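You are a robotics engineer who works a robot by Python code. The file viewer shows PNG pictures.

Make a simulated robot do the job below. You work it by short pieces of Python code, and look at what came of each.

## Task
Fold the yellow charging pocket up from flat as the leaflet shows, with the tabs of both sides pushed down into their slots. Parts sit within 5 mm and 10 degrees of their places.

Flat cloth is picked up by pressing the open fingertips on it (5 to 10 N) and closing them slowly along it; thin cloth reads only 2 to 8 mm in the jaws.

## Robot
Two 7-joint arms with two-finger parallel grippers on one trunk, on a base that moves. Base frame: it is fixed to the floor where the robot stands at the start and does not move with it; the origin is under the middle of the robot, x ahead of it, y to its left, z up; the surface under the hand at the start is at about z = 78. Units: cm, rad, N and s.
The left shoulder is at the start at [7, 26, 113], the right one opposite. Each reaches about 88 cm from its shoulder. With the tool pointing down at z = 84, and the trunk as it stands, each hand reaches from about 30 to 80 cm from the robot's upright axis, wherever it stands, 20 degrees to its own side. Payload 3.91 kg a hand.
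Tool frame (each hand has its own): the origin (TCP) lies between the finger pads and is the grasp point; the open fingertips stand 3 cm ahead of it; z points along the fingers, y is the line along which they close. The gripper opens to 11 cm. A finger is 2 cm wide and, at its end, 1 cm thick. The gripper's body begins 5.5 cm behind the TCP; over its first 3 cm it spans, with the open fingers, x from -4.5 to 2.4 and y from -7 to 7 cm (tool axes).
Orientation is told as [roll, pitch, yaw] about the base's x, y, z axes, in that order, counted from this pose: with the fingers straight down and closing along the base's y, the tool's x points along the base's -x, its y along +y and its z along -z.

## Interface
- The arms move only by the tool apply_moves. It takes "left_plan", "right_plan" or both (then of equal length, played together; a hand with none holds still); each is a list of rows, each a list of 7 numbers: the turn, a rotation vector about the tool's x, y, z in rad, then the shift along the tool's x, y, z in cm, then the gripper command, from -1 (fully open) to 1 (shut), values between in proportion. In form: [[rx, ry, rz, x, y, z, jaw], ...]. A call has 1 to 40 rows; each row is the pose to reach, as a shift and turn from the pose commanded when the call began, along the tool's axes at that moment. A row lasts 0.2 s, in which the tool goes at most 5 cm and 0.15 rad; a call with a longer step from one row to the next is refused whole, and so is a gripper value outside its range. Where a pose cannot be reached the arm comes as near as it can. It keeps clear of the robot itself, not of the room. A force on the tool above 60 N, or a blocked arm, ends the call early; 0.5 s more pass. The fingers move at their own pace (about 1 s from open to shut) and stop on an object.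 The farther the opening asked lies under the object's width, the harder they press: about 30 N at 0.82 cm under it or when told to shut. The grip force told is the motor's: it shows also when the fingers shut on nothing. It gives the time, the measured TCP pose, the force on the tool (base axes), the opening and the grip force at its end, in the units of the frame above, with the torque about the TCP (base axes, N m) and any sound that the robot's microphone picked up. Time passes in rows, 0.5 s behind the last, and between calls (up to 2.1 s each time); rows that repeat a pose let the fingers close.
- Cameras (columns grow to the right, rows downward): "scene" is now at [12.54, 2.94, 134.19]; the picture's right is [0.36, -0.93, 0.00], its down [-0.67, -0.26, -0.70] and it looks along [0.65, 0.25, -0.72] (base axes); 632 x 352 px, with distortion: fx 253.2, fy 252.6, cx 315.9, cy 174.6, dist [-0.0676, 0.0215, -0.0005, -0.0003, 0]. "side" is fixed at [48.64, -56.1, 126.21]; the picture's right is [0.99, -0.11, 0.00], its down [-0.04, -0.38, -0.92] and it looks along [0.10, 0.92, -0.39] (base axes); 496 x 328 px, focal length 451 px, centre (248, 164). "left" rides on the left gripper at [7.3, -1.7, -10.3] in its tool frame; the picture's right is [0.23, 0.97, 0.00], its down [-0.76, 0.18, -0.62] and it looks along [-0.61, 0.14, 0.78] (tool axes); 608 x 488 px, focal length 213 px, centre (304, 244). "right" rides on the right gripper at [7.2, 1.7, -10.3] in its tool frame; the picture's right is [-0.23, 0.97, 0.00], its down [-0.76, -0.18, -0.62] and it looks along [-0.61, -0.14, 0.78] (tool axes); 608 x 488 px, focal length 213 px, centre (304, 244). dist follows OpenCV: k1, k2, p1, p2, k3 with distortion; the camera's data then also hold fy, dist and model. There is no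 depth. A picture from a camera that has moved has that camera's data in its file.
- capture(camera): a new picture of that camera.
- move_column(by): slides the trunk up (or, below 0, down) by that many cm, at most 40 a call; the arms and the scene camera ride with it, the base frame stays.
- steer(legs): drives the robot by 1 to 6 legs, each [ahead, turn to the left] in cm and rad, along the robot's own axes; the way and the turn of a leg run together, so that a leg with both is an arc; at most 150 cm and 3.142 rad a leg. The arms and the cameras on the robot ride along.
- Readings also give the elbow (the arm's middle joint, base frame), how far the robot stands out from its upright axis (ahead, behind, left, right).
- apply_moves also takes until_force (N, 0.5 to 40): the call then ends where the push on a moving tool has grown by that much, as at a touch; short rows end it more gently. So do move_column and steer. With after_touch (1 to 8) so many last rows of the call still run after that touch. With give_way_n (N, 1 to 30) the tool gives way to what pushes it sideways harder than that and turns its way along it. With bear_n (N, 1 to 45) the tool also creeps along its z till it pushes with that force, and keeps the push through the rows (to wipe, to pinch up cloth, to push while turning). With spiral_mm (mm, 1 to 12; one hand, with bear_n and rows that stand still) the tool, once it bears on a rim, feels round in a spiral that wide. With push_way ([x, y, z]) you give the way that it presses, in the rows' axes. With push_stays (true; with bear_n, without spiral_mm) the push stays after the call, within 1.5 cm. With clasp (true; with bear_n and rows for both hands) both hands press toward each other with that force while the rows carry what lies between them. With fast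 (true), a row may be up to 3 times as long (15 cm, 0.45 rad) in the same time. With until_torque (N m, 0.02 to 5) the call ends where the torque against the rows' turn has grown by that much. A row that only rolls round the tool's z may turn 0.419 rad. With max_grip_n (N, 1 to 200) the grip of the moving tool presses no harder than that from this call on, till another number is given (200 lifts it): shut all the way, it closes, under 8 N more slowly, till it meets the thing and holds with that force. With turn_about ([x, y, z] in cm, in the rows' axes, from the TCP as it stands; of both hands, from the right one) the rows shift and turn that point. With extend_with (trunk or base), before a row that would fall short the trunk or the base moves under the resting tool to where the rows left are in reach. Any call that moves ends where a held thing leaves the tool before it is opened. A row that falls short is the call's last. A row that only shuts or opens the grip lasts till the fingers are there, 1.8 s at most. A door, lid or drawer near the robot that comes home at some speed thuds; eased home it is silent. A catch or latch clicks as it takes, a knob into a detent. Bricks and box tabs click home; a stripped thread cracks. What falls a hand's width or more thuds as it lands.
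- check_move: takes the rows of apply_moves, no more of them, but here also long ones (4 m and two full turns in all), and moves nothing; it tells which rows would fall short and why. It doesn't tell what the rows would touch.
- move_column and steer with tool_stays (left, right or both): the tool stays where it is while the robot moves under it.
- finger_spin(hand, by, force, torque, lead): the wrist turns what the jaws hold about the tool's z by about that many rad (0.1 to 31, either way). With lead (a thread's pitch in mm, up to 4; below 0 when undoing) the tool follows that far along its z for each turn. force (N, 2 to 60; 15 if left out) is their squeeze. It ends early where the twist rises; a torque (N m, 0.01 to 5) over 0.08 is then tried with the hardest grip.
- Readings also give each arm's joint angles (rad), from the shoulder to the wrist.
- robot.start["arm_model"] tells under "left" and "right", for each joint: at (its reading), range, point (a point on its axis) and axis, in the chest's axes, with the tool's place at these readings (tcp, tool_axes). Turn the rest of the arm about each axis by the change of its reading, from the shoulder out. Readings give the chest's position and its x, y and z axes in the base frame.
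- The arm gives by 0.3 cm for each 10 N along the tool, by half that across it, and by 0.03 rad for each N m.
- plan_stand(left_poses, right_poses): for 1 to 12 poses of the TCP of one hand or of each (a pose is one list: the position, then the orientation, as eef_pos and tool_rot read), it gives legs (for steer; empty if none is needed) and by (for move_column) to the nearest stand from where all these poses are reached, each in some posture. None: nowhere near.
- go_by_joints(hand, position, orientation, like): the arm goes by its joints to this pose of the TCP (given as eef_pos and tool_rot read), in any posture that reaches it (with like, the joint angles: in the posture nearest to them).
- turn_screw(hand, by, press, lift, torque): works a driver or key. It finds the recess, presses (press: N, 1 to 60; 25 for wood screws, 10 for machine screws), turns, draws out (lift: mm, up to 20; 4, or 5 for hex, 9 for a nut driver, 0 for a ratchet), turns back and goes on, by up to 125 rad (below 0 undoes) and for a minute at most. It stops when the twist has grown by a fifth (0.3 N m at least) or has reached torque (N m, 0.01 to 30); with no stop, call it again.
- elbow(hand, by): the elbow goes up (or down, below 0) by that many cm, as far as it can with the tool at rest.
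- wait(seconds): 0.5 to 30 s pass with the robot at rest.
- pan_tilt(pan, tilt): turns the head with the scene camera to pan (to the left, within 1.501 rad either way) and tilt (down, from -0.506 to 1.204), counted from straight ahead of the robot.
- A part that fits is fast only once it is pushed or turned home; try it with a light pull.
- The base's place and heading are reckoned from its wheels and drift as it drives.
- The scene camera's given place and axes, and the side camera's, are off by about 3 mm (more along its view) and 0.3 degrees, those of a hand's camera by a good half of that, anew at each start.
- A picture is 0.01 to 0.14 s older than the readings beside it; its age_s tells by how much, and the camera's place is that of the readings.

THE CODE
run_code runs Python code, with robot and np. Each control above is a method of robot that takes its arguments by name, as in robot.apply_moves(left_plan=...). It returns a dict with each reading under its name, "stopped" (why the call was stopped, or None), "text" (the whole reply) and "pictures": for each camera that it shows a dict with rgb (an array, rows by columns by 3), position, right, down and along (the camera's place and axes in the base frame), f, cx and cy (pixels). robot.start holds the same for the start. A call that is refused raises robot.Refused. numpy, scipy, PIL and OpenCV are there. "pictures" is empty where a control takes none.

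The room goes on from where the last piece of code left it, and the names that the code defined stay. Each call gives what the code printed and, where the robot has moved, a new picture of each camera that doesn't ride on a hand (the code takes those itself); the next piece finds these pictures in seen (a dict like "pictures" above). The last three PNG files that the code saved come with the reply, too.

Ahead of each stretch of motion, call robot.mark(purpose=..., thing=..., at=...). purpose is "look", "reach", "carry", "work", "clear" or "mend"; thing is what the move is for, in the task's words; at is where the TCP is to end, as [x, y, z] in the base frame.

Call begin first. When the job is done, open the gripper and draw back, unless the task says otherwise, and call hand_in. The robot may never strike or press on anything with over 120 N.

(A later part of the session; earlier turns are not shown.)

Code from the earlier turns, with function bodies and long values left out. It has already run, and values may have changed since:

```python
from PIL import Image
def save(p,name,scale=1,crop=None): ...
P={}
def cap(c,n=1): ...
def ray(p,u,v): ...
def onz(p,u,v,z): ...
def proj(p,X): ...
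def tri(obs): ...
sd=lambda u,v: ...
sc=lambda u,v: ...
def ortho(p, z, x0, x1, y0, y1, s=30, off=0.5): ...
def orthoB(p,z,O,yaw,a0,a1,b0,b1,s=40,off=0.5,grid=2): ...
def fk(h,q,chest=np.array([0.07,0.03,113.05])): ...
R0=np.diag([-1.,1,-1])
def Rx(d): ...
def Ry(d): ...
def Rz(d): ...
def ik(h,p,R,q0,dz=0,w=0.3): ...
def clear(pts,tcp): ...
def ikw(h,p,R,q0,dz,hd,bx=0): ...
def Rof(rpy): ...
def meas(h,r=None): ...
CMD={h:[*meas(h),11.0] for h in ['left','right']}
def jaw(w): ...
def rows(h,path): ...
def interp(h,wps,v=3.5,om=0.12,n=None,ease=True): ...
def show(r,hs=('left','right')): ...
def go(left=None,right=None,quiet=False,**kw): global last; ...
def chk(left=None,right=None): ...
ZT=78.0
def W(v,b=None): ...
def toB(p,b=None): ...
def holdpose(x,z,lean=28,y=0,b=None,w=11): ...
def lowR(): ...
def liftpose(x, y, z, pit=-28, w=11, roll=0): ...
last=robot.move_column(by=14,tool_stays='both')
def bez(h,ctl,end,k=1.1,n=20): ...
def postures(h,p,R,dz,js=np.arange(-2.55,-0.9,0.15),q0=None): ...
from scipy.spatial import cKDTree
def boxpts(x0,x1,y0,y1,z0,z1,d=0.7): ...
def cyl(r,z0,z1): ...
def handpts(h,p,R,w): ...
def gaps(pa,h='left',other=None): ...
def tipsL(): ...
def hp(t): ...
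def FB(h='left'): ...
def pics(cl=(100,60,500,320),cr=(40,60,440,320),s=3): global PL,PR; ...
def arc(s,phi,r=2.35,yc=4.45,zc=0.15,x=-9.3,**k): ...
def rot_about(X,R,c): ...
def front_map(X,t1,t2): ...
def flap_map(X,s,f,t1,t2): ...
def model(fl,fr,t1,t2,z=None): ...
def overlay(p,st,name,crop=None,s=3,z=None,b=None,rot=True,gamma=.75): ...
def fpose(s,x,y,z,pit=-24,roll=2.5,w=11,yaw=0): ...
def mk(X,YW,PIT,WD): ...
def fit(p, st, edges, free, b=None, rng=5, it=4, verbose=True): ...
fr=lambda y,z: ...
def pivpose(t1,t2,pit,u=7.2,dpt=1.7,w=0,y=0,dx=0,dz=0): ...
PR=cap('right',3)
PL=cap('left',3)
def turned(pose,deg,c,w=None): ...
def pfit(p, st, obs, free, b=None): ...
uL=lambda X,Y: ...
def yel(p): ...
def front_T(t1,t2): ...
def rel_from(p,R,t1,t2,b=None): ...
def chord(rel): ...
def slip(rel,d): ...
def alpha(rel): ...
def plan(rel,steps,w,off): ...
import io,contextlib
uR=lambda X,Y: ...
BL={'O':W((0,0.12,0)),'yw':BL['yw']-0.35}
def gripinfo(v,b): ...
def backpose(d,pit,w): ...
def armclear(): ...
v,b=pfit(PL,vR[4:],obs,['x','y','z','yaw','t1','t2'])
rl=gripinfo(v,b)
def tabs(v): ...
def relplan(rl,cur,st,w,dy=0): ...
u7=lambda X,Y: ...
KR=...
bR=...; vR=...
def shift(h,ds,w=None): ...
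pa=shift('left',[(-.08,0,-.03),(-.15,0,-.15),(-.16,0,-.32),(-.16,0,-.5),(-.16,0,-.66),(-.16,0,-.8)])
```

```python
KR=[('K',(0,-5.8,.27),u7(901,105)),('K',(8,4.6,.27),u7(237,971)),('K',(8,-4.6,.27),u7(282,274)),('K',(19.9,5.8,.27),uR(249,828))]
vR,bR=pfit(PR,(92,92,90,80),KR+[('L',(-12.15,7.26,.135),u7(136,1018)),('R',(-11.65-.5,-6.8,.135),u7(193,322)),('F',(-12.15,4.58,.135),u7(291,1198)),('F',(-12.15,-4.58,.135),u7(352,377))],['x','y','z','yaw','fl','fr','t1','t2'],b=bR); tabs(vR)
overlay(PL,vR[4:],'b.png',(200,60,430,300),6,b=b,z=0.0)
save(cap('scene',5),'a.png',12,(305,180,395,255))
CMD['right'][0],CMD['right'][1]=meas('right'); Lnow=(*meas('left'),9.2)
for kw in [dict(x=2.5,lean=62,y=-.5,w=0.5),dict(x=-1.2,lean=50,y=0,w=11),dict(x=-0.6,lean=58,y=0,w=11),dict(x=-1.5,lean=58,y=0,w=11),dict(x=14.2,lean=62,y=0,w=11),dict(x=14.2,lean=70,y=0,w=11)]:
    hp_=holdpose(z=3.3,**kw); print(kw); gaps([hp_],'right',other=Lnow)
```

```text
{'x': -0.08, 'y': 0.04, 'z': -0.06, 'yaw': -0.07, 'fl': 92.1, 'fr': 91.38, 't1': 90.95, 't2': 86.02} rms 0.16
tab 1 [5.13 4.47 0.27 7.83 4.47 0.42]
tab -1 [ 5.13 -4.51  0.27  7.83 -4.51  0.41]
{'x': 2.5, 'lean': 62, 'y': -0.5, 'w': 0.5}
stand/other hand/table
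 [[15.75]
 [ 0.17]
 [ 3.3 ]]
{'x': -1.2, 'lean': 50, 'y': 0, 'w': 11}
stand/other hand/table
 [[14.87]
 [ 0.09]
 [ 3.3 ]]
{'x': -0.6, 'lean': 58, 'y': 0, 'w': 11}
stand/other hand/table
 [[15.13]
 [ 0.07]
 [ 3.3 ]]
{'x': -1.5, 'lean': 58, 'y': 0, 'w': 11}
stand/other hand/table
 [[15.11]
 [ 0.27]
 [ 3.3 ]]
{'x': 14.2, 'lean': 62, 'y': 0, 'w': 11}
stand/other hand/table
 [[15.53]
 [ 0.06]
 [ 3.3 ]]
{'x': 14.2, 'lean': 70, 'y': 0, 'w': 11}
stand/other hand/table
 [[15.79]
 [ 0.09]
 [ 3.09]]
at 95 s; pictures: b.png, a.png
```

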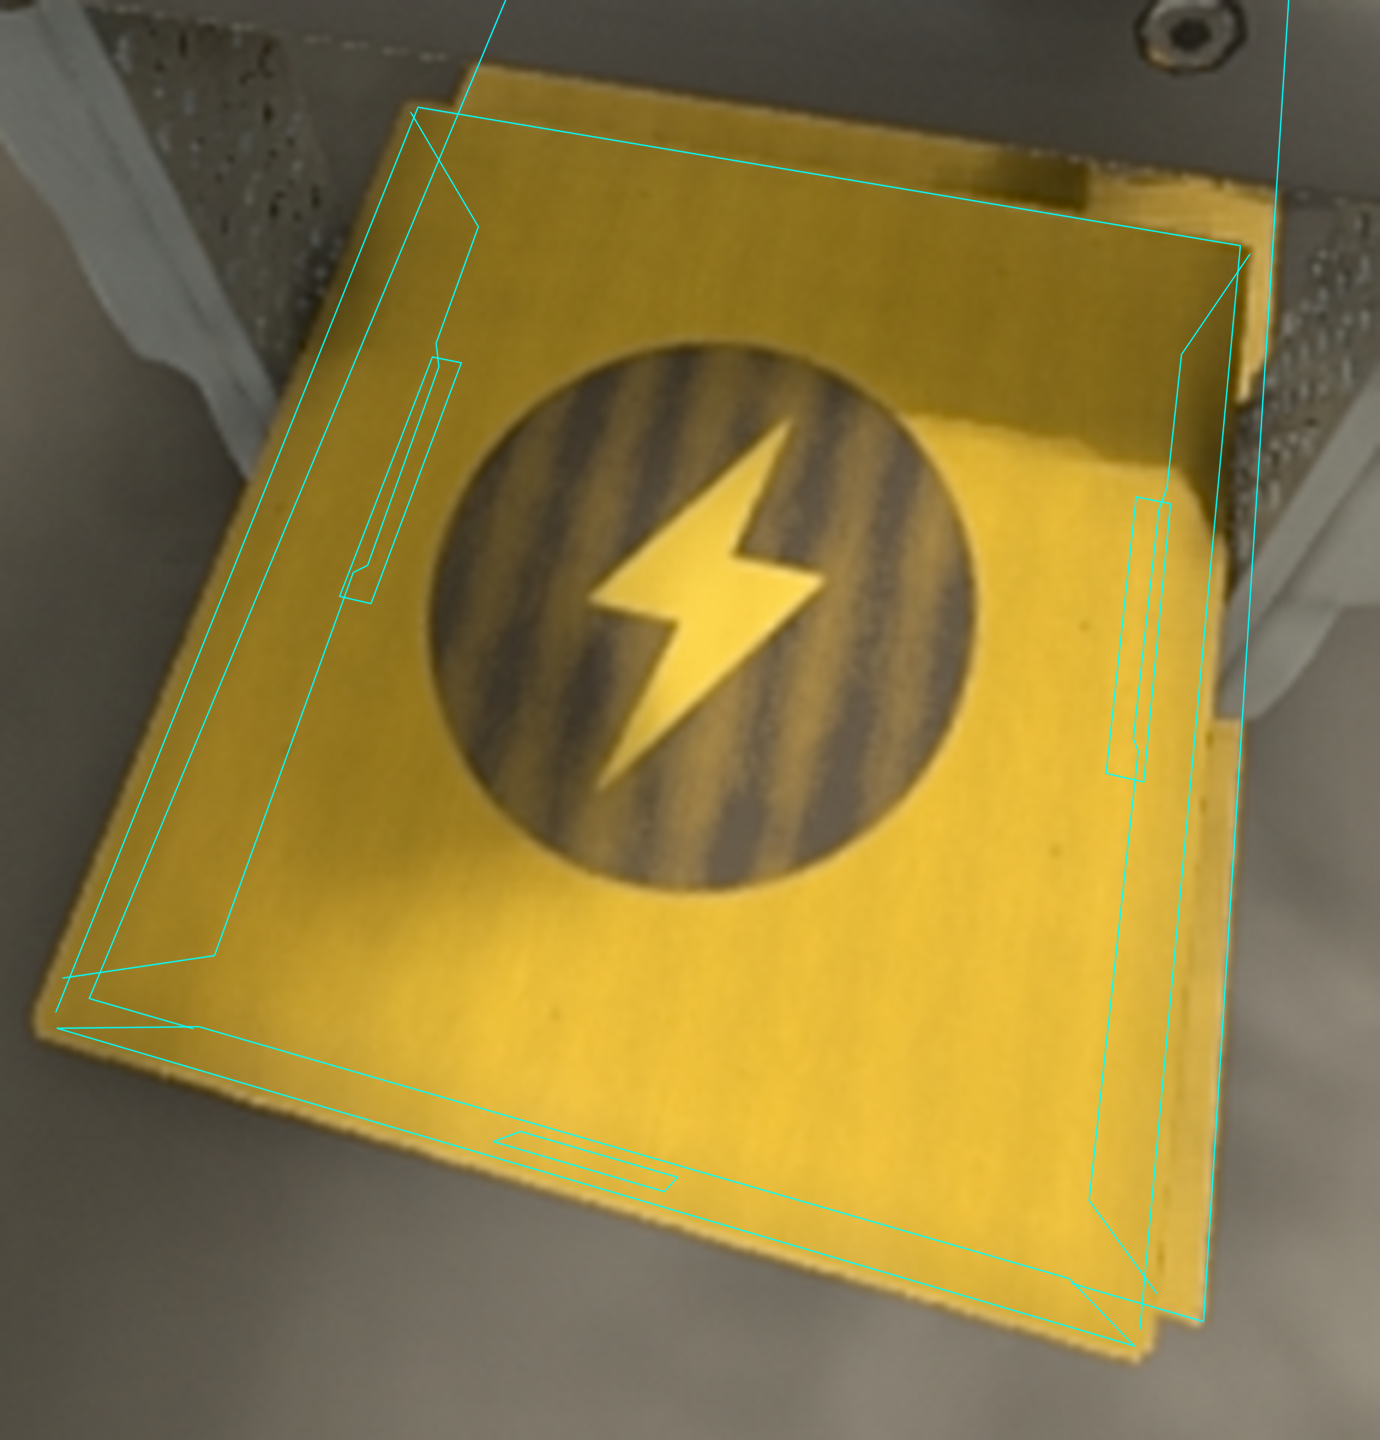

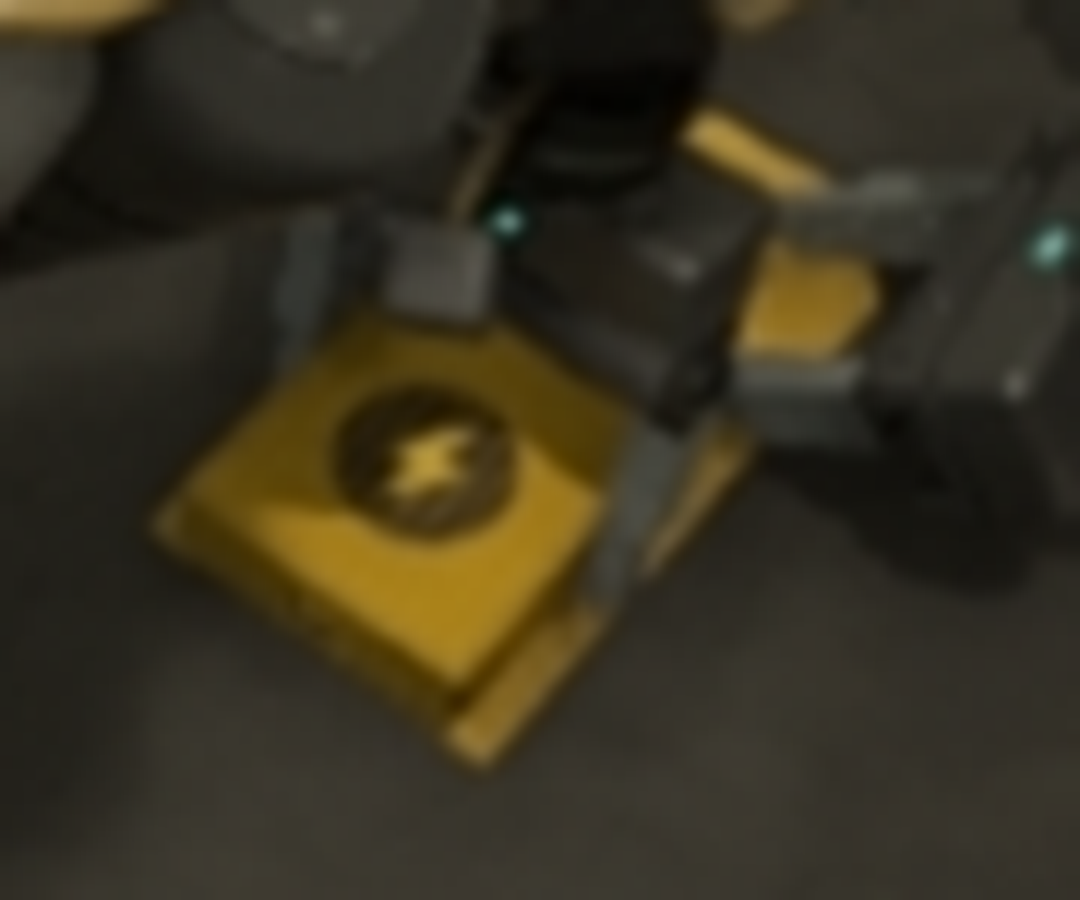

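```python
TL=cKDTree(handpts('left',*Lnow)); dz=last['chest position'][2]-113.05; qR=np.array(last['right_joint angles'])
qL=np.array(last['left_joint angles']); ptL=fk('left',qL,np.array(last['chest position']))[2]
def presspose(x,y,z,yaw,lean,w,s=1):
    R=Rz(BL['yw']+yaw)@Rx(lean)@Rz(-90)@R0
    return (W((x,y,z))-R@np.array([-1,s*(w/2+.3),3.]),R,w)
res=[]
for x in (3.5,4.5,5.5,8.7):
  for yaw in (-60,-45,-30,-15,0,15,30,45):
    for lean in (50,60,70):
      for w,s in ((0.6,0),(11,1),(11,-1),(6,1),(6,-1)):
        ps=presspose(x,0,3.3,yaw,lean,w,s); hp_=handpts('right',*ps); gp=TL.query(hp_)[0].min()
        if gp>1.0:
            q,e,pt=ik('right',ps[0],ps[1],qR,dz)
            if e<.1: res.append((round(gp,1),x,yaw,lean,w,s,round(hp_[:,2].min()-ZT,1),np.round(q,1).tolist(),np.round(pt[3]).tolist()))
for r_ in sorted(res,key=lambda a:(-a[1],-a[0])): print(r_)
```

```text
(np.float64(3.3), 5.5, -60, 70, 11, -1, np.float64(3.1), [0.6, 0.0, -1.5, 1.3, 0.9, -0.7, -2.6], [27.0, -23.0, 95.0])
(np.float64(2.5), 5.5, -60, 60, 11, -1, np.float64(3.3), [0.8, 0.1, -1.8, 1.4, 0.6, -1.1, -2.0], [35.0, -26.0, 102.0])
(np.float64(2.3), 5.5, -60, 70, 11, 1, np.float64(3.1), [0.5, -0.3, -1.5, 0.9, 0.9, -0.7, -2.5], [25.0, -11.0, 97.0])
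(np.float64(2.3), 5.5, -45, 70, 11, -1, np.float64(3.1), [0.7, 0.2, -1.6, 1.3, 0.6, -0.6, -2.3], [31.0, -29.0, 98.0])
(np.float64(1.7), 5.5, -45, 70, 11, 1, np.float64(3.1), [0.6, -0.1, -1.6, 1.2, 0.7, -0.7, -2.4], [29.0, -19.0, 97.0])
(np.float64(1.6), 5.5, -45, 70, 6, 1, np.float64(3.1), [0.6, -0.0, -1.6, 1.2, 0.7, -0.7, -2.4], [30.0, -21.0, 97.0])
(np.float64(1.4), 5.5, -60, 70, 0.6, 0, np.float64(3.1), [0.6, -0.2, -1.5, 1.1, 0.9, -0.7, -2.6], [26.0, -17.0, 96.0])
(np.float64(1.4), 5.5, -60, 70, 6, 1, np.float64(3.1), [0.5, -0.2, -1.5, 1.0, 0.9, -0.7, -2.6], [26.0, -14.0, 97.0])
(np.float64(1.4), 5.5, -45, 70, 0.6, 0, np.float64(3.1), [0.7, 0.0, -1.6, 1.3, 0.7, -0.7, -2.4], [30.0, -24.0, 97.0])
(np.float64(1.3), 5.5, -45, 60, 11, -1, np.float64(3.3), [0.8, 0.2, -1.7, 1.4, 0.3, -0.8, -2.0], [35.0, -29.0, 102.0])
(np.float64(1.3), 5.5, -30, 70, 11, -1, np.float64(3.1), [0.8, 0.2, -1.6, 1.3, 0.3, -0.4, -2.1], [34.0, -31.0, 101.0])
(np.float64(1.1), 5.5, -30, 70, 11, 1, np.float64(3.1), [0.7, 0.1, -1.7, 1.3, 0.5, -0.5, -2.3], [32.0, -25.0, 98.0])
(np.float64(1.1), 5.5, -30, 70, 6, 1, np.float64(3.1), [0.7, 0.1, -1.7, 1.3, 0.4, -0.5, -2.3], [32.0, -27.0, 99.0])
(np.float64(3.8), 4.5, -60, 70, 11, -1, np.float64(3.1), [0.5, -0.0, -1.5, 1.3, 1.0, -0.7, -2.6], [27.0, -23.0, 95.0])
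(np.float64(3.3), 4.5, -60, 70, 11, 1, np.float64(3.1), [0.5, -0.3, -1.5, 0.9, 1.0, -0.7, -2.6], [24.0, -11.0, 97.0])
(np.float64(3.1), 4.5, -60, 60, 11, -1, np.float64(3.3), [0.8, 0.1, -1.8, 1.4, 0.6, -1.1, -2.0], [35.0, -25.0, 102.0])
(np.float64(3.0), 4.5, -45, 70, 11, -1, np.float64(3.1), [0.7, 0.2, -1.6, 1.4, 0.6, -0.6, -2.3], [31.0, -29.0, 98.0])
(np.float64(2.6), 4.5, -45, 70, 11, 1, np.float64(3.1), [0.6, -0.1, -1.7, 1.2, 0.7, -0.7, -2.4], [28.0, -19.0, 97.0])
(np.float64(2.3), 4.5, -45, 70, 6, 1, np.float64(3.1), [0.6, -0.0, -1.6, 1.2, 0.7, -0.7, -2.4], [29.0, -21.0, 97.0])
(np.float64(2.2), 4.5, -60, 70, 0.6, 0, np.float64(3.1), [0.5, -0.2, -1.5, 1.1, 1.0, -0.7, -2.6], [26.0, -17.0, 96.0])
(np.float64(2.2), 4.5, -60, 70, 6, 1, np.float64(3.1), [0.5, -0.3, -1.5, 1.0, 1.0, -0.7, -2.6], [25.0, -13.0, 96.0])
(np.float64(2.1), 4.5, -45, 70, 0.6, 0, np.float64(3.1), [0.6, 0.0, -1.6, 1.3, 0.7, -0.7, -2.4], [30.0, -24.0, 97.0])
(np.float64(2.0), 4.5, -45, 60, 11, -1, np.float64(3.3), [0.8, 0.2, -1.7, 1.4, 0.3, -0.9, -2.0], [35.0, -29.0, 102.0])
(np.float64(2.0), 4.5, -30, 70, 11, 1, np.float64(3.1), [0.7, 0.1, -1.7, 1.4, 0.5, -0.6, -2.3], [31.0, -25.0, 98.0])
(np.float64(2.0), 4.5, -30, 70, 6, 1, np.float64(3.1), [0.7, 0.1, -1.7, 1.4, 0.4, -0.5, -2.3], [32.0, -27.0, 99.0])
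(np.float64(1.9), 4.5, -30, 70, 11, -1, np.float64(3.1), [0.8, 0.2, -1.6, 1.3, 0.3, -0.4, -2.2], [34.0, -31.0, 101.0])
(np.float64(1.4), 4.5, -60, 60, 11, 1, np.float64(3.3), [0.8, -0.2, -1.8, 1.1, 0.6, -1.1, -2.0], [32.0, -14.0, 102.0])
(np.float64(1.4), 4.5, -30, 70, 0.6, 0, np.float64(3.1), [0.7, 0.1, -1.7, 1.4, 0.4, -0.5, -2.2], [33.0, -29.0, 99.0])
(np.float64(1.1), 4.5, -60, 50, 11, -1, np.float64(3.3), [0.8, 0.1, -1.6, 1.4, 0.0, -1.2, -1.8], [35.0, -26.0, 102.0])
(np.float64(1.1), 4.5, -15, 60, 11, 1, np.float64(3.3), [0.9, 0.1, -1.7, 1.5, 0.0, -0.5, -2.0], [37.0, -29.0, 104.0])
(np.float64(1.1), 4.5, -15, 70, 11, 1, np.float64(3.1), [0.8, 0.2, -1.7, 1.4, 0.3, -0.3, -2.2], [34.0, -29.0, 100.0])
(np.float64(1.1), 4.5, -15, 70, 11, -1, np.float64(3.1), [0.9, 0.2, -1.6, 1.2, 0.1, -0.1, -2.1], [36.0, -31.0, 103.0])
(np.float64(1.0), 4.5, -15, 70, 6, 1, np.float64(3.1), [0.8, 0.2, -1.7, 1.4, 0.2, -0.3, -2.2], [34.0, -30.0, 101.0])
(np.float64(4.1), 3.5, -60, 70, 11, 1, np.float64(3.1), [0.5, -0.3, -1.5, 0.9, 1.0, -0.7, -2.6], [24.0, -10.0, 97.0])
(np.float64(3.7), 3.5, -60, 70, 11, -1, np.float64(3.1), [0.5, -0.0, -1.5, 1.3, 1.0, -0.7, -2.7], [26.0, -22.0, 95.0])
(np.float64(3.5), 3.5, -60, 60, 11, -1, np.float64(3.3), [0.9, 0.1, -1.9, 1.4, 0.7, -1.2, -2.0], [35.0, -25.0, 102.0])
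(np.float64(3.5), 3.5, -45, 70, 11, -1, np.float64(3.1), [0.7, 0.1, -1.6, 1.4, 0.6, -0.7, -2.4], [30.0, -28.0, 98.0])
(np.float64(3.4), 3.5, -45, 70, 11, 1, np.float64(3.1), [0.6, -0.1, -1.7, 1.2, 0.8, -0.7, -2.5], [28.0, -19.0, 96.0])
(np.float64(3.2), 3.5, -60, 70, 6, 1, np.float64(3.1), [0.5, -0.3, -1.5, 1.0, 1.0, -0.7, -2.6], [24.0, -13.0, 96.0])
(np.float64(3.1), 3.5, -60, 70, 0.6, 0, np.float64(3.1), [0.5, -0.2, -1.5, 1.1, 1.0, -0.7, -2.7], [25.0, -16.0, 95.0])
(np.float64(3.0), 3.5, -45, 70, 6, 1, np.float64(3.1), [0.6, -0.1, -1.6, 1.3, 0.7, -0.7, -2.5], [28.0, -21.0, 96.0])
(np.float64(2.8), 3.5, -45, 70, 0.6, 0, np.float64(3.1), [0.6, 0.0, -1.6, 1.3, 0.7, -0.7, -2.4], [29.0, -24.0, 97.0])
(np.float64(2.8), 3.5, -30, 70, 11, 1, np.float64(3.1), [0.7, 0.1, -1.7, 1.4, 0.5, -0.6, -2.3], [31.0, -25.0, 98.0])
(np.float64(2.8), 3.5, -30, 70, 6, 1, np.float64(3.1), [0.7, 0.1, -1.7, 1.4, 0.5, -0.5, -2.3], [31.0, -27.0, 98.0])
(np.float64(2.7), 3.5, -45, 60, 11, -1, np.float64(3.3), [0.8, 0.2, -1.7, 1.5, 0.3, -0.9, -2.0], [35.0, -29.0, 102.0])
(np.float64(2.3), 3.5, -60, 60, 11, 1, np.float64(3.3), [0.8, -0.2, -1.8, 1.1, 0.6, -1.2, -2.0], [32.0, -14.0, 102.0])
(np.float64(2.3), 3.5, -30, 70, 11, -1, np.float64(3.1), [0.8, 0.2, -1.6, 1.3, 0.3, -0.4, -2.2], [33.0, -31.0, 100.0])
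(np.float64(2.2), 3.5, -30, 70, 0.6, 0, np.float64(3.1), [0.7, 0.1, -1.7, 1.4, 0.4, -0.5, -2.3], [32.0, -28.0, 99.0])
(np.float64(2.0), 3.5, -15, 70, 11, 1, np.float64(3.1), [0.8, 0.2, -1.7, 1.4, 0.3, -0.3, -2.2], [33.0, -29.0, 100.0])
(np.float64(1.9), 3.5, -45, 60, 11, 1, np.float64(3.3), [0.8, -0.1, -1.8, 1.3, 0.5, -1.0, -2.1], [33.0, -20.0, 101.0])
(np.float64(1.6), 3.5, -60, 50, 11, -1, np.float64(3.3), [0.8, 0.1, -1.6, 1.5, 0.1, -1.2, -1.8], [35.0, -26.0, 102.0])
(np.float64(1.5), 3.5, -45, 50, 11, -1, np.float64(3.3), [0.9, 0.2, -1.6, 1.5, -0.1, -1.0, -1.7], [37.0, -29.0, 104.0])
(np.float64(1.4), 3.5, -15, 60, 11, 1, np.float64(3.3), [0.9, 0.1, -1.7, 1.5, 0.1, -0.5, -2.0], [36.0, -29.0, 103.0])
(np.float64(1.3), 3.5, -30, 60, 0.6, 0, np.float64(3.3), [0.9, 0.1, -1.7, 1.4, 0.2, -0.7, -2.0], [36.0, -28.0, 102.0])
(np.float64(1.3), 3.5, -30, 60, 11, -1, np.float64(3.3), [0.9, 0.2, -1.7, 1.4, 0.1, -0.6, -2.0], [36.0, -31.0, 104.0])
(np.float64(1.3), 3.5, -15, 70, 0.6, 0, np.float64(3.1), [0.8, 0.2, -1.7, 1.3, 0.2, -0.2, -2.2], [35.0, -31.0, 102.0])
(np.float64(1.3), 3.5, -15, 70, 11, -1, np.float64(3.1), [0.9, 0.2, -1.6, 1.2, 0.1, -0.1, -2.1], [36.0, -32.0, 103.0])
(np.float64(1.3), 3.5, -15, 70, 6, 1, np.float64(3.1), [0.8, 0.2, -1.7, 1.4, 0.2, -0.3, -2.2], [34.0, -30.0, 101.0])
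(np.float64(1.2), 3.5, -30, 60, 11, 1, np.float64(3.3), [0.8, 0.0, -1.7, 1.4, 0.2, -0.8, -2.1], [35.0, -25.0, 101.0])
(np.float64(1.1), 3.5, -60, 60, 6, 1, np.float64(3.3), [0.8, -0.2, -1.9, 1.2, 0.6, -1.2, -2.0], [33.0, -16.0, 102.0])
(np.float64(1.0), 3.5, 0, 70, 11, 1, np.float64(3.1), [0.9, 0.2, -1.7, 1.4, 0.1, -0.0, -2.2], [35.0, -31.0, 103.0])
at 95 s; pictures: none, as the robot has not moved
```

```python
print('knob',tri([(P['scene'],402.5,274),(P['right'],308,148),(P['side'],136,320)]))
pk=dict(yaw=-57,lean=61,w=11,s=-1)
p,R,_=CMD['right']
wp=[(p+np.array([0,0,2.0]),R,6),presspose(12.2,-6.5,3.6,-3,56,7,-1),presspose(10.5,-10,4.8,-14,58,9,-1),presspose(6,-11,5.4,-34,60,11,-1),presspose(2,-8.5,5.6,-53,61,11,-1),presspose(1.3,-4.8,5.6,**pk),presspose(3.3,-1.7,5.4,**pk),presspose(5.3,-.2,5.2,**pk)]
par=interp('right',wp,v=1.9,om=.08); print(len(par))
sink=lambda pa,d:[(p-np.array([0,0,d]),R,w) for p,R,w in pa]
gaps(sink(par,.7),'right',other=Lnow); gaps(par,'right',other=Lnow)
chk(right=par+[presspose(5.5,0,2.5,**pk)])
q=qR
for a in par[::3]+[presspose(5.5,0,3,**pk)]:
    q,e,pt=ik('right',a[0],a[1],q,dz); print(round(e,2),q,pt[3],pt[4],pt[5])
```

```text
knob (array([38.66, -6.16, 82.65]), [0.149010698805254, 0.34679295222049816, 0.20658502648736285])
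22
stand/other hand/table
 [[19.75 19.65 20.94 22.32 23.5  24.66 25.57 25.63 25.73 25.86 26.03 25.63 25.03 24.48 24.01 23.08 21.35 19.67 18.05 16.58 15.8  15.43]
 [ 2.09  2.07  2.24  2.51  2.91  2.85  3.18  3.04  3.19  3.4   3.61  3.33  3.08  3.2   3.51  3.56  3.61  3.53  3.22  2.7   2.13  1.91]
 [ 0.25  1.54  2.19  2.81  3.29  3.74  4.13  4.26  4.39  4.52  4.66  4.73  4.77  4.82  4.87  4.9   4.9   4.87  4.77  4.65  4.55  4.5 ]]
stand/other hand/table
 [[19.69 19.6  20.91 22.3  23.5  24.67 25.59 25.66 25.77 25.92 26.09 25.71 25.11 24.58 24.12 23.2  21.48 19.79 18.16 16.69 15.88 15.5 ]
 [ 2.07  1.67  1.74  1.97  2.45  2.69  3.12  3.02  3.19  3.41  3.62  3.36  3.16  3.25  3.43  3.38  3.4   3.33  2.67  2.13  1.62  1.32]
 [ 0.95  2.24  2.89  3.51  3.99  4.44  4.83  4.96  5.09  5.22  5.36  5.43  5.47  5.52  5.57  5.6   5.6   5.57  5.47  5.35  5.25  5.2 ]]
every row is in reach
0.0 [ 1.11  0.03 -1.79  0.6  -0.28  0.49 -2.1 ] [ 40.65 -23.99 109.74] [ 58.54 -14.29  98.19] [ 62.78 -10.84  92.69]
0.01 [ 1.12  0.24 -1.72  0.99 -0.24  0.24 -2.03] [ 40.5  -32.01 110.39] [ 56.42 -18.66  99.59] [ 60.05 -13.89  94.68]
0.0 [ 1.04  0.44 -1.67  1.37 -0.13 -0.11 -1.97] [ 37.63 -39.39 109.21] [ 50.72 -22.83  99.1 ] [ 53.81 -16.82  95.3 ]
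0.0 [ 0.94  0.5  -1.65  1.61  0.03 -0.48 -1.97] [ 34.94 -41.54 106.77] [ 44.47 -22.23  97.6 ] [ 47.05 -15.3   95.28]
0.0 [ 0.84  0.46 -1.68  1.75  0.33 -0.82 -2.09] [ 33.08 -39.94 103.44] [ 38.33 -18.61  95.36] [ 41.06 -11.35  95.22]
0.01 [ 0.8   0.28 -1.84  1.74  0.9  -1.09 -2.38] [ 33.17 -33.47 100.79] [ 32.64 -11.59  92.5 ] [36.5  -5.41 95.14]
0.0 [ 0.79  0.14 -1.78  1.57  0.85 -1.13 -2.35] [ 33.42 -28.14 100.08] [34.35 -6.08 92.32] [38.22  0.07 95.01]
0.0 [ 0.76  0.1  -1.64  1.45  0.65 -1.05 -2.27] [ 33.13 -26.63  99.73] [37.56 -4.72 92.81] [41.57  1.63 94.74]
0.0 [ 0.74  0.08 -1.64  1.37  0.63 -0.99 -2.24] [ 32.43 -25.97  99.07] [37.6  -4.58 91.09] [41.82  1.76 92.54]
at 95 s; pictures: scene, side
```

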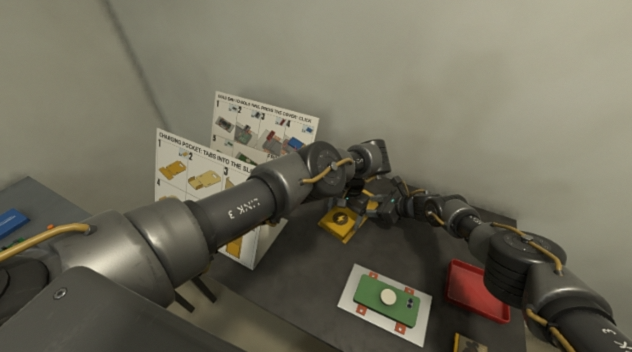

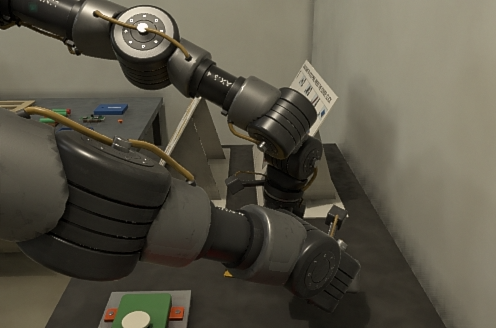

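```python
p,R,w=CMD['left']
robot.mark(purpose='work',thing='charging pocket (hold the sides square)',at=list(map(float,meas('left')[0])))
r=go(left=[tuple(CMD['left'])]*2,bear_n=10,push_way=list(map(float,R.T@np.array([0,0,-1.]))),push_stays=True,max_grip_n=5); print(FB('right'))
robot.mark(purpose='reach',thing='front of the charging pocket',at=list(map(float,presspose(5.5,0,3.4,**pk)[0])))
r=go(right=par); show(r,['left'])
def tipR():
    p,R=meas('right'); return toB(p+R@np.array([-1,-(last['right_width']/2+.3),3.]))
print(tipR(),tipsL()); pics((100,40,500,360),(60,60,560,320),3)
```

```text
t 95.8 stopped: None
  left [59.65, 11.75, 81.37] [-0.002, 0.206, -0.327] F [-1.2, -2.3, 8.6] T [-0.02, 0.0, -0.05] w 9.15 g 5.2 q [1.323, -0.23, -2.475, 0.4, -1.129, 0.728, 2.068] elb [41.65, 15.39, 115.85]
  * left_mean force [-0.73, -2.74, 11.11]
  * left_still pressing with 10
  * right_mean force [0.5, 0.29, 21.35]
  * right_still pressing with 22
  * left joints allow a turn about the tool's z of [5.236, -1.047]
[-0.19 -0.06 21.4 ]
t 101.3 stopped: None
  right [57.59, 5.73, 84.46] [0.037, 1.05, -2.86] F [-1.5, -0.2, 0.3] T [-0.02, 0.01, 0.02] w 10.78 g 0.1 q [0.73, 0.08, -1.602, 1.412, 0.642, -1.035, -2.318] elb [32.16, -26.28, 98.67]
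  * left_still pressing with 10
  * right joints allow a turn about the tool's z of [1.571, -2.967]
t 101.3 stopped: None
  left [59.74, 11.84, 81.4] [0.001, 0.208, -0.326] F [-2.3, -2.1, 10.5] T [-0.12, 0.12, 0.01] w 9.15 g 4.7 q [1.325, -0.229, -2.473, 0.401, -1.134, 0.728, 2.066] elb [41.5, 15.74, 115.86]
  * left_still pressing with 10
  * right joints allow a turn about the tool's z of [1.571, -2.967]
[ 5.29 -0.39  4.  ] [[ 5.07  4.79  0.68]
 [ 5.07 -4.36  0.67]]
at 101 s; pictures: scene, side, a.png, b.png
```

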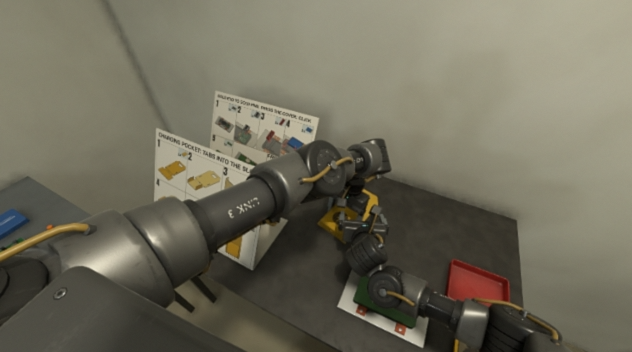

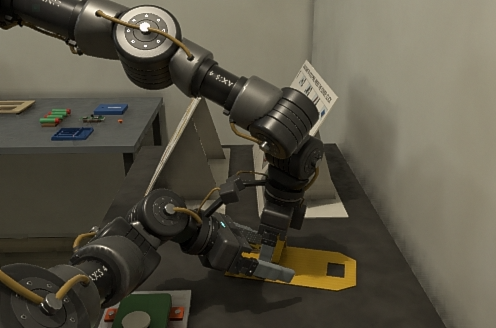

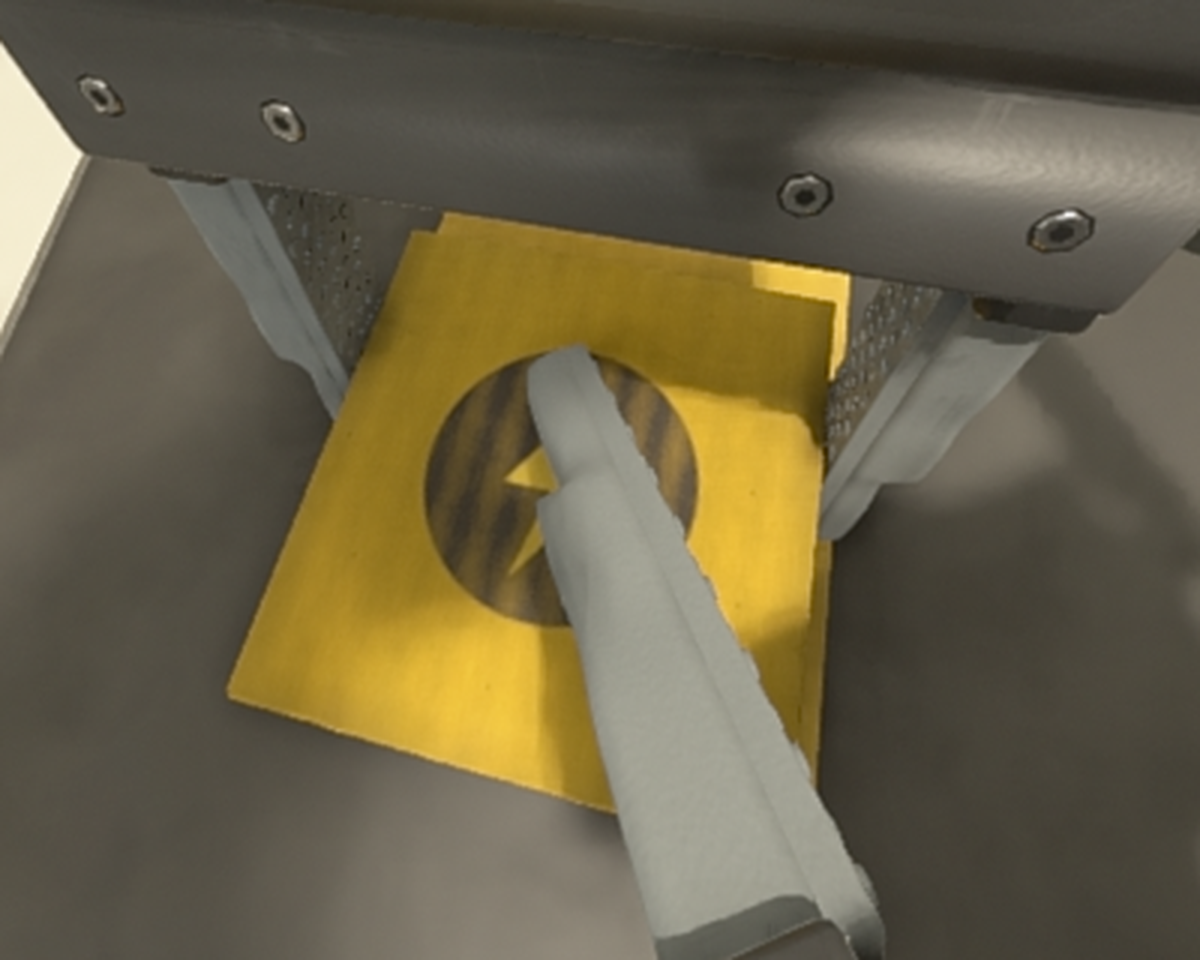

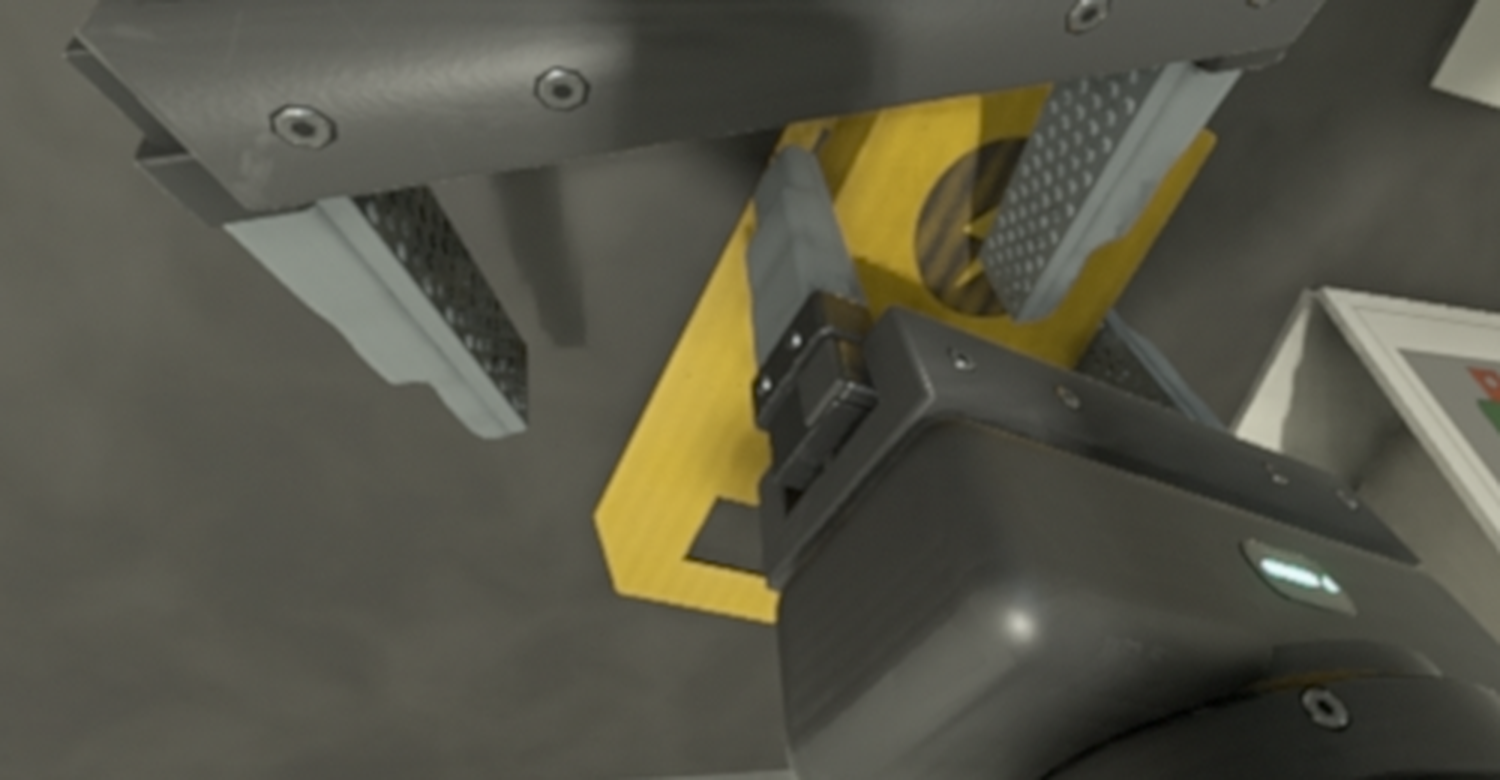

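```python
print(CMD); print(meas('right')); print(meas('left')); print(tipR())
```

```text
{'left': [array([59.65, 11.75, 81.37]), array([[-0.93,  0.32, -0.19],
       [ 0.31,  0.95,  0.06],
       [ 0.2 , -0.  , -0.98]]), 8.6], 'right': [array([57.67,  5.74, 85.53]), array([[ 0.47,  0.25,  0.85],
       [ 0.12, -0.97,  0.22],
       [ 0.87,  0.  , -0.48]]), np.float64(11.0)]}
(array([57.59,  5.73, 84.46]), array([[ 0.48,  0.25,  0.84],
       [ 0.14, -0.97,  0.21],
       [ 0.87,  0.02, -0.5 ]]))
(array([59.74, 11.84, 81.4 ]), array([[-0.93,  0.32, -0.2 ],
       [ 0.31,  0.95,  0.07],
       [ 0.21,  0.  , -0.98]]))
[ 5.29 -0.39  4.  ]
at 101 s; pictures: none, as the robot has not moved
```

```python
pics()
S=cap('scene',3)
print(proj(S,W((5,0,2))))
print(last['text'])
```

```text
[340.51 220.67]
time: 101.3
left_eef_pos: [59.74, 11.84, 81.4]
left_tool_rot: [0.001, 0.208, -0.326]
left_wrist_force: [-2.3, -2.1, 10.5]
left_still pressing with: 10
left_wrist_torque: [-0.12, 0.12, 0.01]
left_width: 9.15
left_grip_force: 4.7
left_joint angles: [1.325, -0.229, -2.473, 0.401, -1.134, 0.728, 2.066]
left_elbow: [41.5, 15.74, 115.86]
right_eef_pos: [57.59, 5.73, 84.46]
right_tool_rot: [0.037, 1.05, -2.86]
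right_wrist_force: [-1.5, -0.2, 0.3]
right_wrist_torque: [-0.02, 0.01, 0.02]
right_width: 10.78
right_grip_force: 0.1
right_joint angles: [0.73, 0.08, -1.602, 1.412, 0.642, -1.035, -2.318]
right_elbow: [32.16, -26.28, 98.67]
right joints allow a turn about the tool's z of: [1.571, -2.967]
trunk travel left (down, up): [-78.1, 15.9]
robot x, y, heading: [-0.03, -0.24, 0.0]
stands out: [69.6, 28.4, 32.8, 33.0]
chest position: [-0.08, -0.13, 127.16]
chest axes: [[1.0, 0.0, 0.0011], [0.0, 1.0, 0.0005], [-0.0011, -0.0005, 1.0]]
head pan, tilt: [0.372, 0.799]
at 101 s; pictures: a.png, b.png
```

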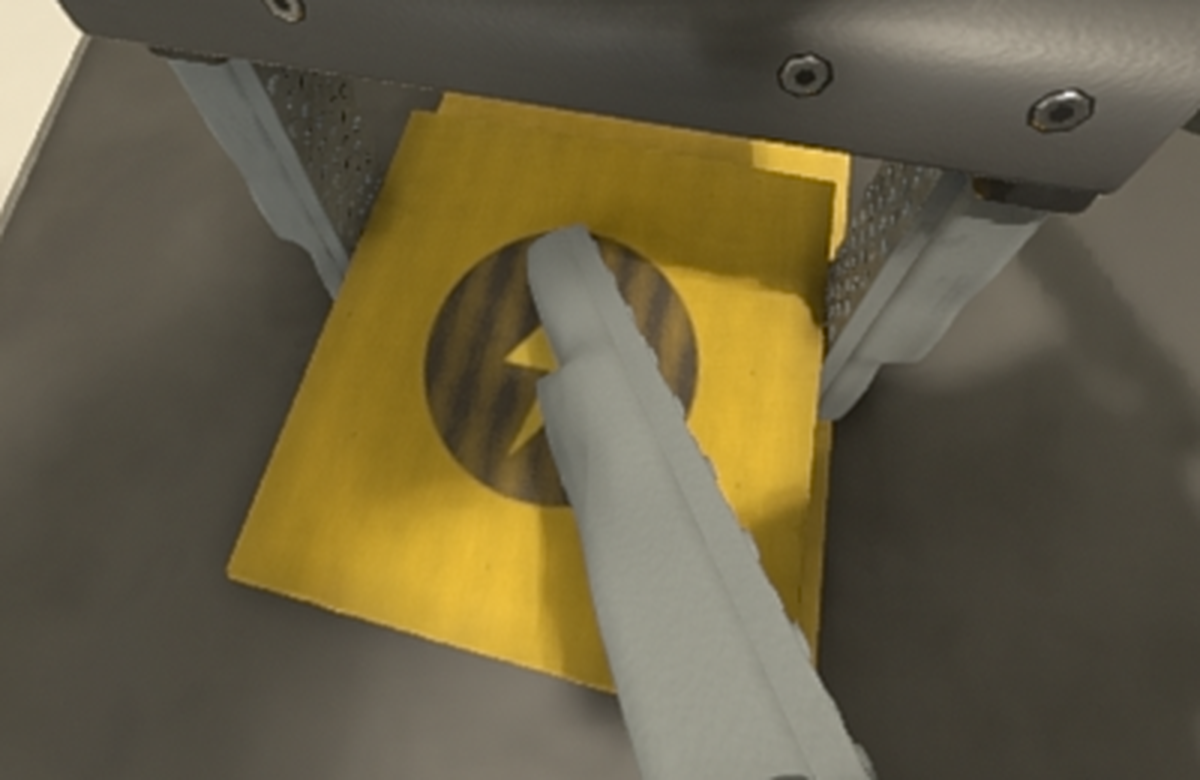

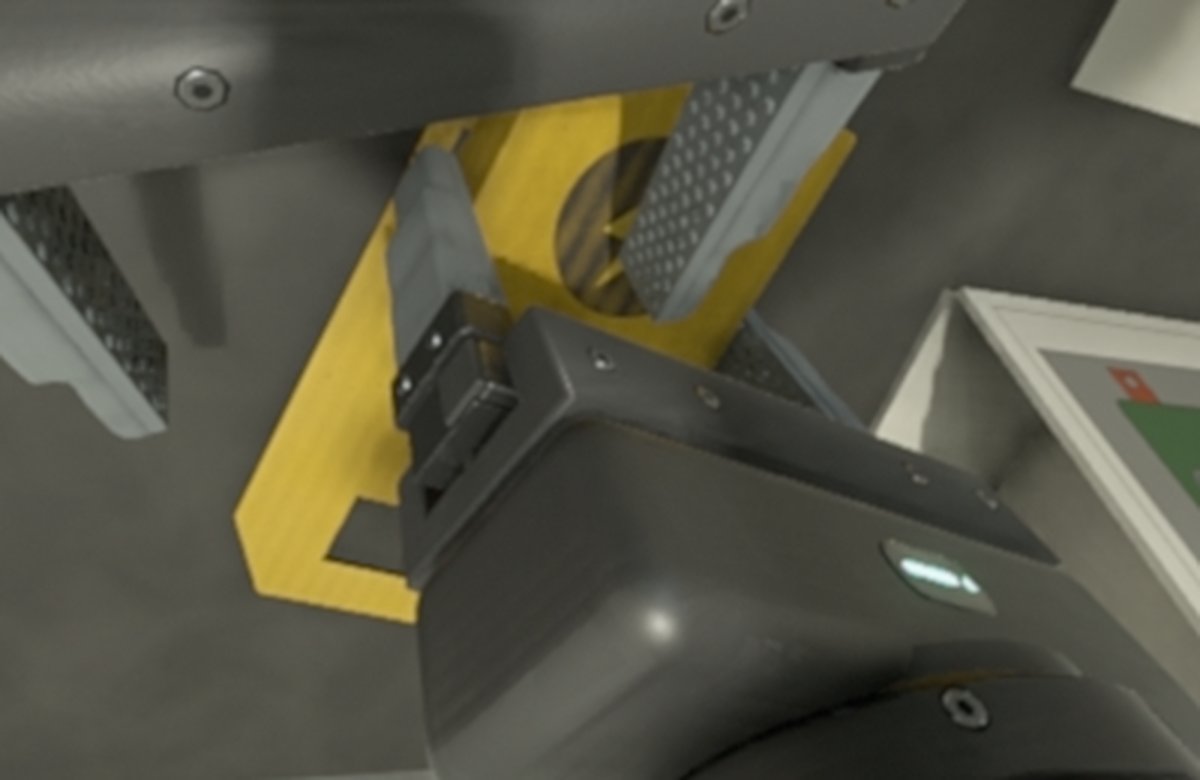

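```python
CMD['right'][0],CMD['right'][1]=meas('right')
pa=shift('right',[(.25,.2,-.1),(.5,.4,-.3)])
robot.mark(purpose='work',thing='tabs of the yellow charging pocket',at=[float(x) for x in pa[-1][0]+np.array([0,0,-.6])])
r=go(right=pa); print(tipR())
R=CMD['right'][1]
r=go(right=shift('right',[(0,0,0)]*8),bear_n=10,push_way=[float(x) for x in R.T@np.array([0,0,-1.])],push_stays=True)
print(tipR(),FB('right'),FB('left')); print(r['text'])
pics()
```

```text
t 101.9 stopped: None
  right [58.21, 6.06, 84.17] [0.039, 1.05, -2.86] F [0.9, -0.4, 0.2] T [-0.02, -0.02, 0.02] w 10.78 g 0.1 q [0.726, 0.072, -1.585, 1.381, 0.616, -1.016, -2.304] elb [32.23, -25.37, 98.64]
  * left_still pressing with 10
  * right joints allow a turn about the tool's z of [1.571, -2.967]
[5.78 0.13 3.7 ]
t 103.7 stopped: None
  right [58.06, 6.12, 83.76] [-0.008, 1.063, -2.9] F [-1.1, 0.3, 9.1] T [0.57, -0.03, 0.04] w 10.79 g 0.4 q [0.716, 0.07, -1.585, 1.365, 0.618, -0.981, -2.283] elb [31.81, -25.88, 98.83]
  * left_mean force [-0.71, -2.17, 10.0]
  * left_still pressing with 10
  * right_mean force [-0.32, -0.1, 7.11]
  * right_still pressing with 10
  * right joints allow a turn about the tool's z of [1.571, -2.793]
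[5.6  0.2  3.45] [-1.14 -0.07  9.1 ] [ 0.8  -1.74 11.3 ]
time: 103.7
left_eef_pos: [59.74, 11.85, 81.39]
left_tool_rot: [0.001, 0.206, -0.326]
left_wrist_force: [0.2, -1.9, 11.3]
left_mean force: [-0.71, -2.17, 10.0]
left_still pressing with: 10
left_wrist_torque: [-0.04, 0.06, -0.04]
left_width: 9.15
left_grip_force: 5.3
left_joint angles: [1.323, -0.23, -2.484, 0.398, -1.126, 0.737, 2.072]
left_elbow: [41.85, 15.39, 115.83]
right_eef_pos: [58.06, 6.12, 83.76]
right_tool_rot: [-0.008, 1.063, -2.9]
right_wrist_force: [-1.1, 0.3, 9.1]
right_mean force: [-0.32, -0.1, 7.11]
right_still pressing with: 10
right_wrist_torque: [0.57, -0.03, 0.04]
right_width: 10.79
right_grip_force: 0.4
right_joint angles: [0.716, 0.07, -1.585, 1.365, 0.618, -0.981, -2.283]
right_elbow: [31.81, -25.88, 98.83]
right joints allow a turn about the tool's z of: [1.571, -2.793]
trunk travel left (down, up): [-78.1, 15.9]
robot x, y, heading: [-0.03, -0.24, 0.0]
stands out: [69.5, 28.4, 32.8, 32.8]
chest position: [-0.28, -0.04, 127.19]
chest axes: [[1.0, 0.0, 0.0021], [0.0, 1.0, 0.0007], [-0.0021, -0.0007, 1.0]]
head pan, tilt: [0.372, 0.799]
at 104 s; pictures: scene, side, a.png, b.png
```

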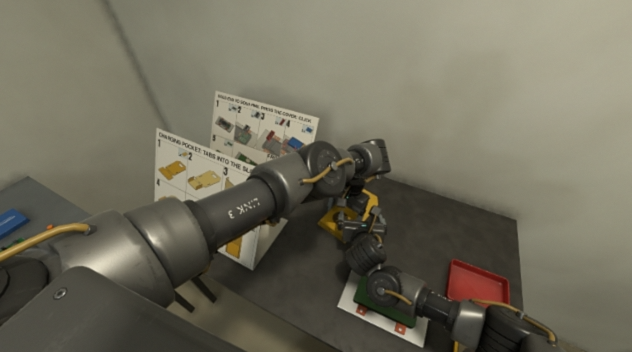

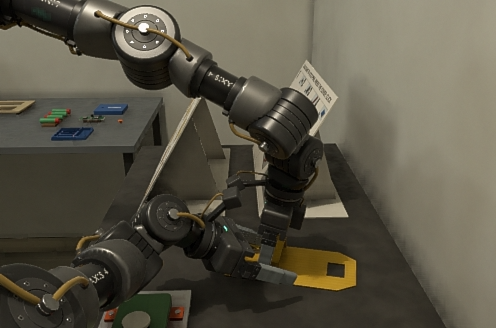

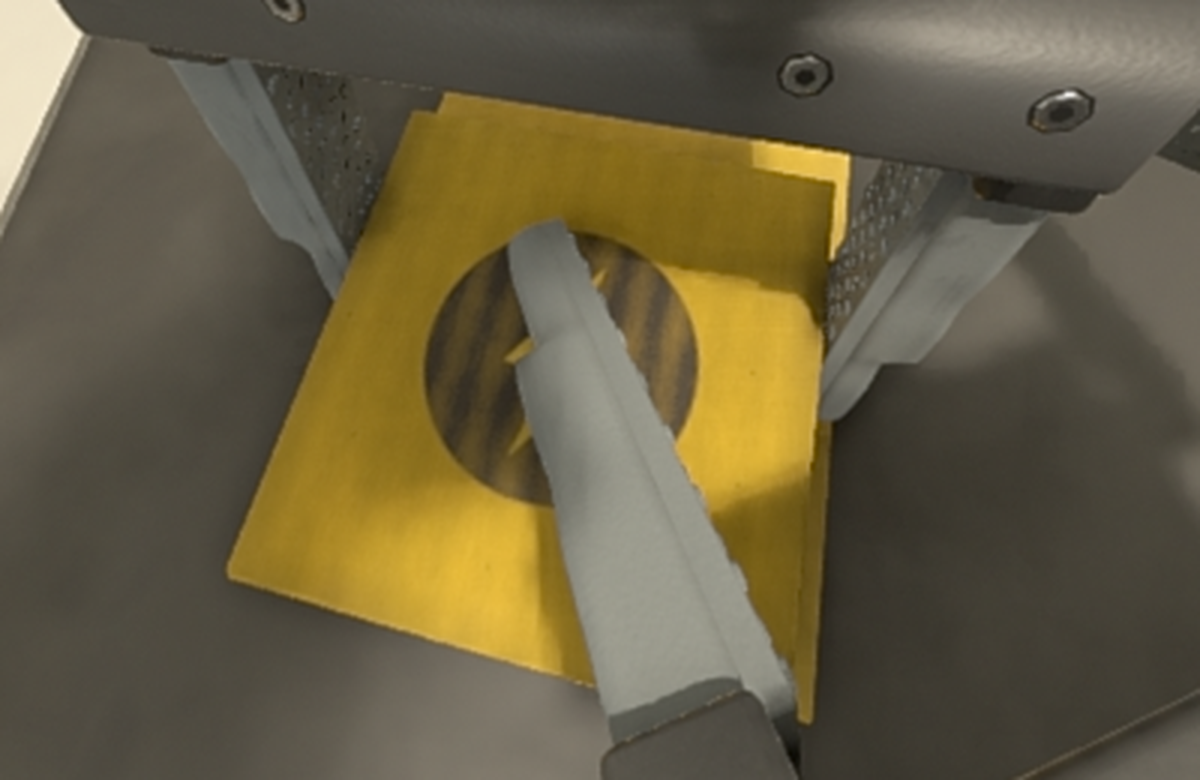

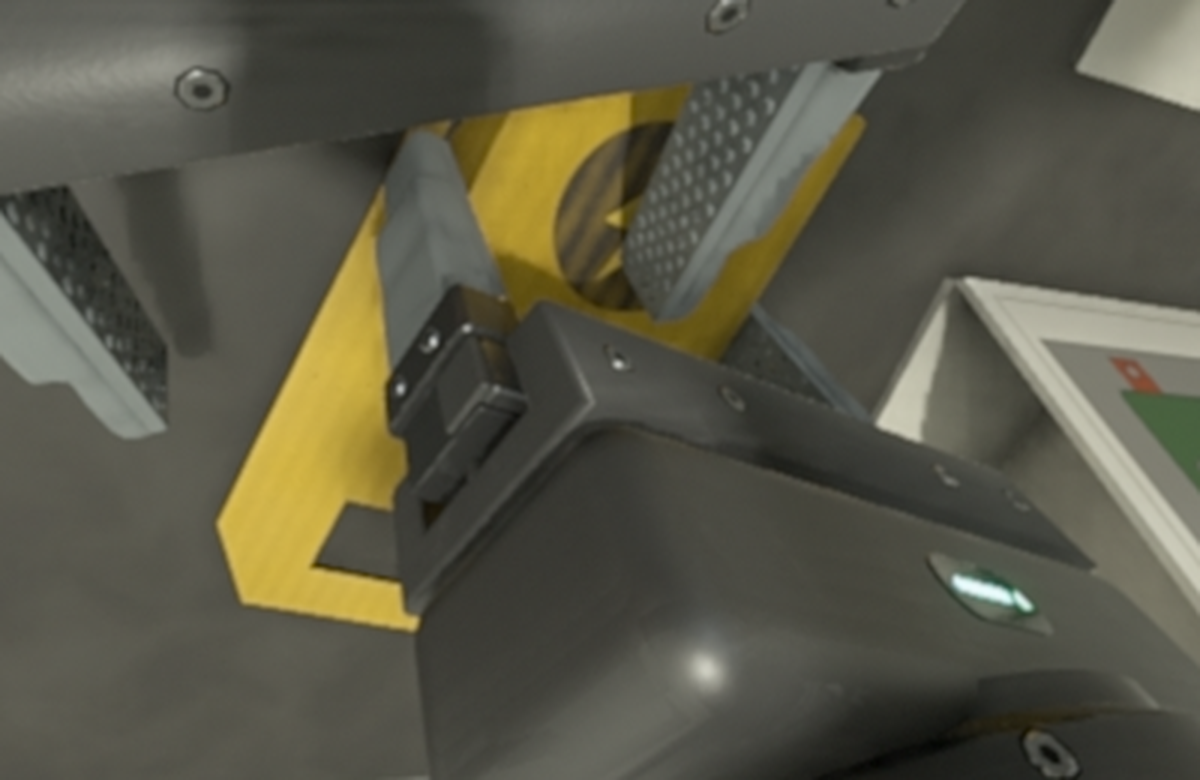

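```python
PR=cap('right',8)
def zoom(p,c,s,n,rot=True,g=0.7):
    im=Image.fromarray((255*(np.clip(p['rgb'],0,255)/255)**g).astype(np.uint8)).crop(c)
    im=im.resize((int(im.width*s),int(im.height*s)),Image.BICUBIC)
    (im.rotate(180) if rot else im).save(n)
zoom(PR,(255,225,335,295),12,'a.png')
print(b,bR); print(tipsL())
```

```text
{'O': array([53.17, 13.99, 77.78]), 'yw': np.float64(-19.17068967971146)} {'O': array([52.63, 14.29, 77.87]), 'yw': np.float64(-19.02264753000361)}
[[ 5.08  4.8   0.66]
 [ 5.07 -4.35  0.65]]
at 104 s; pictures: a.png
```

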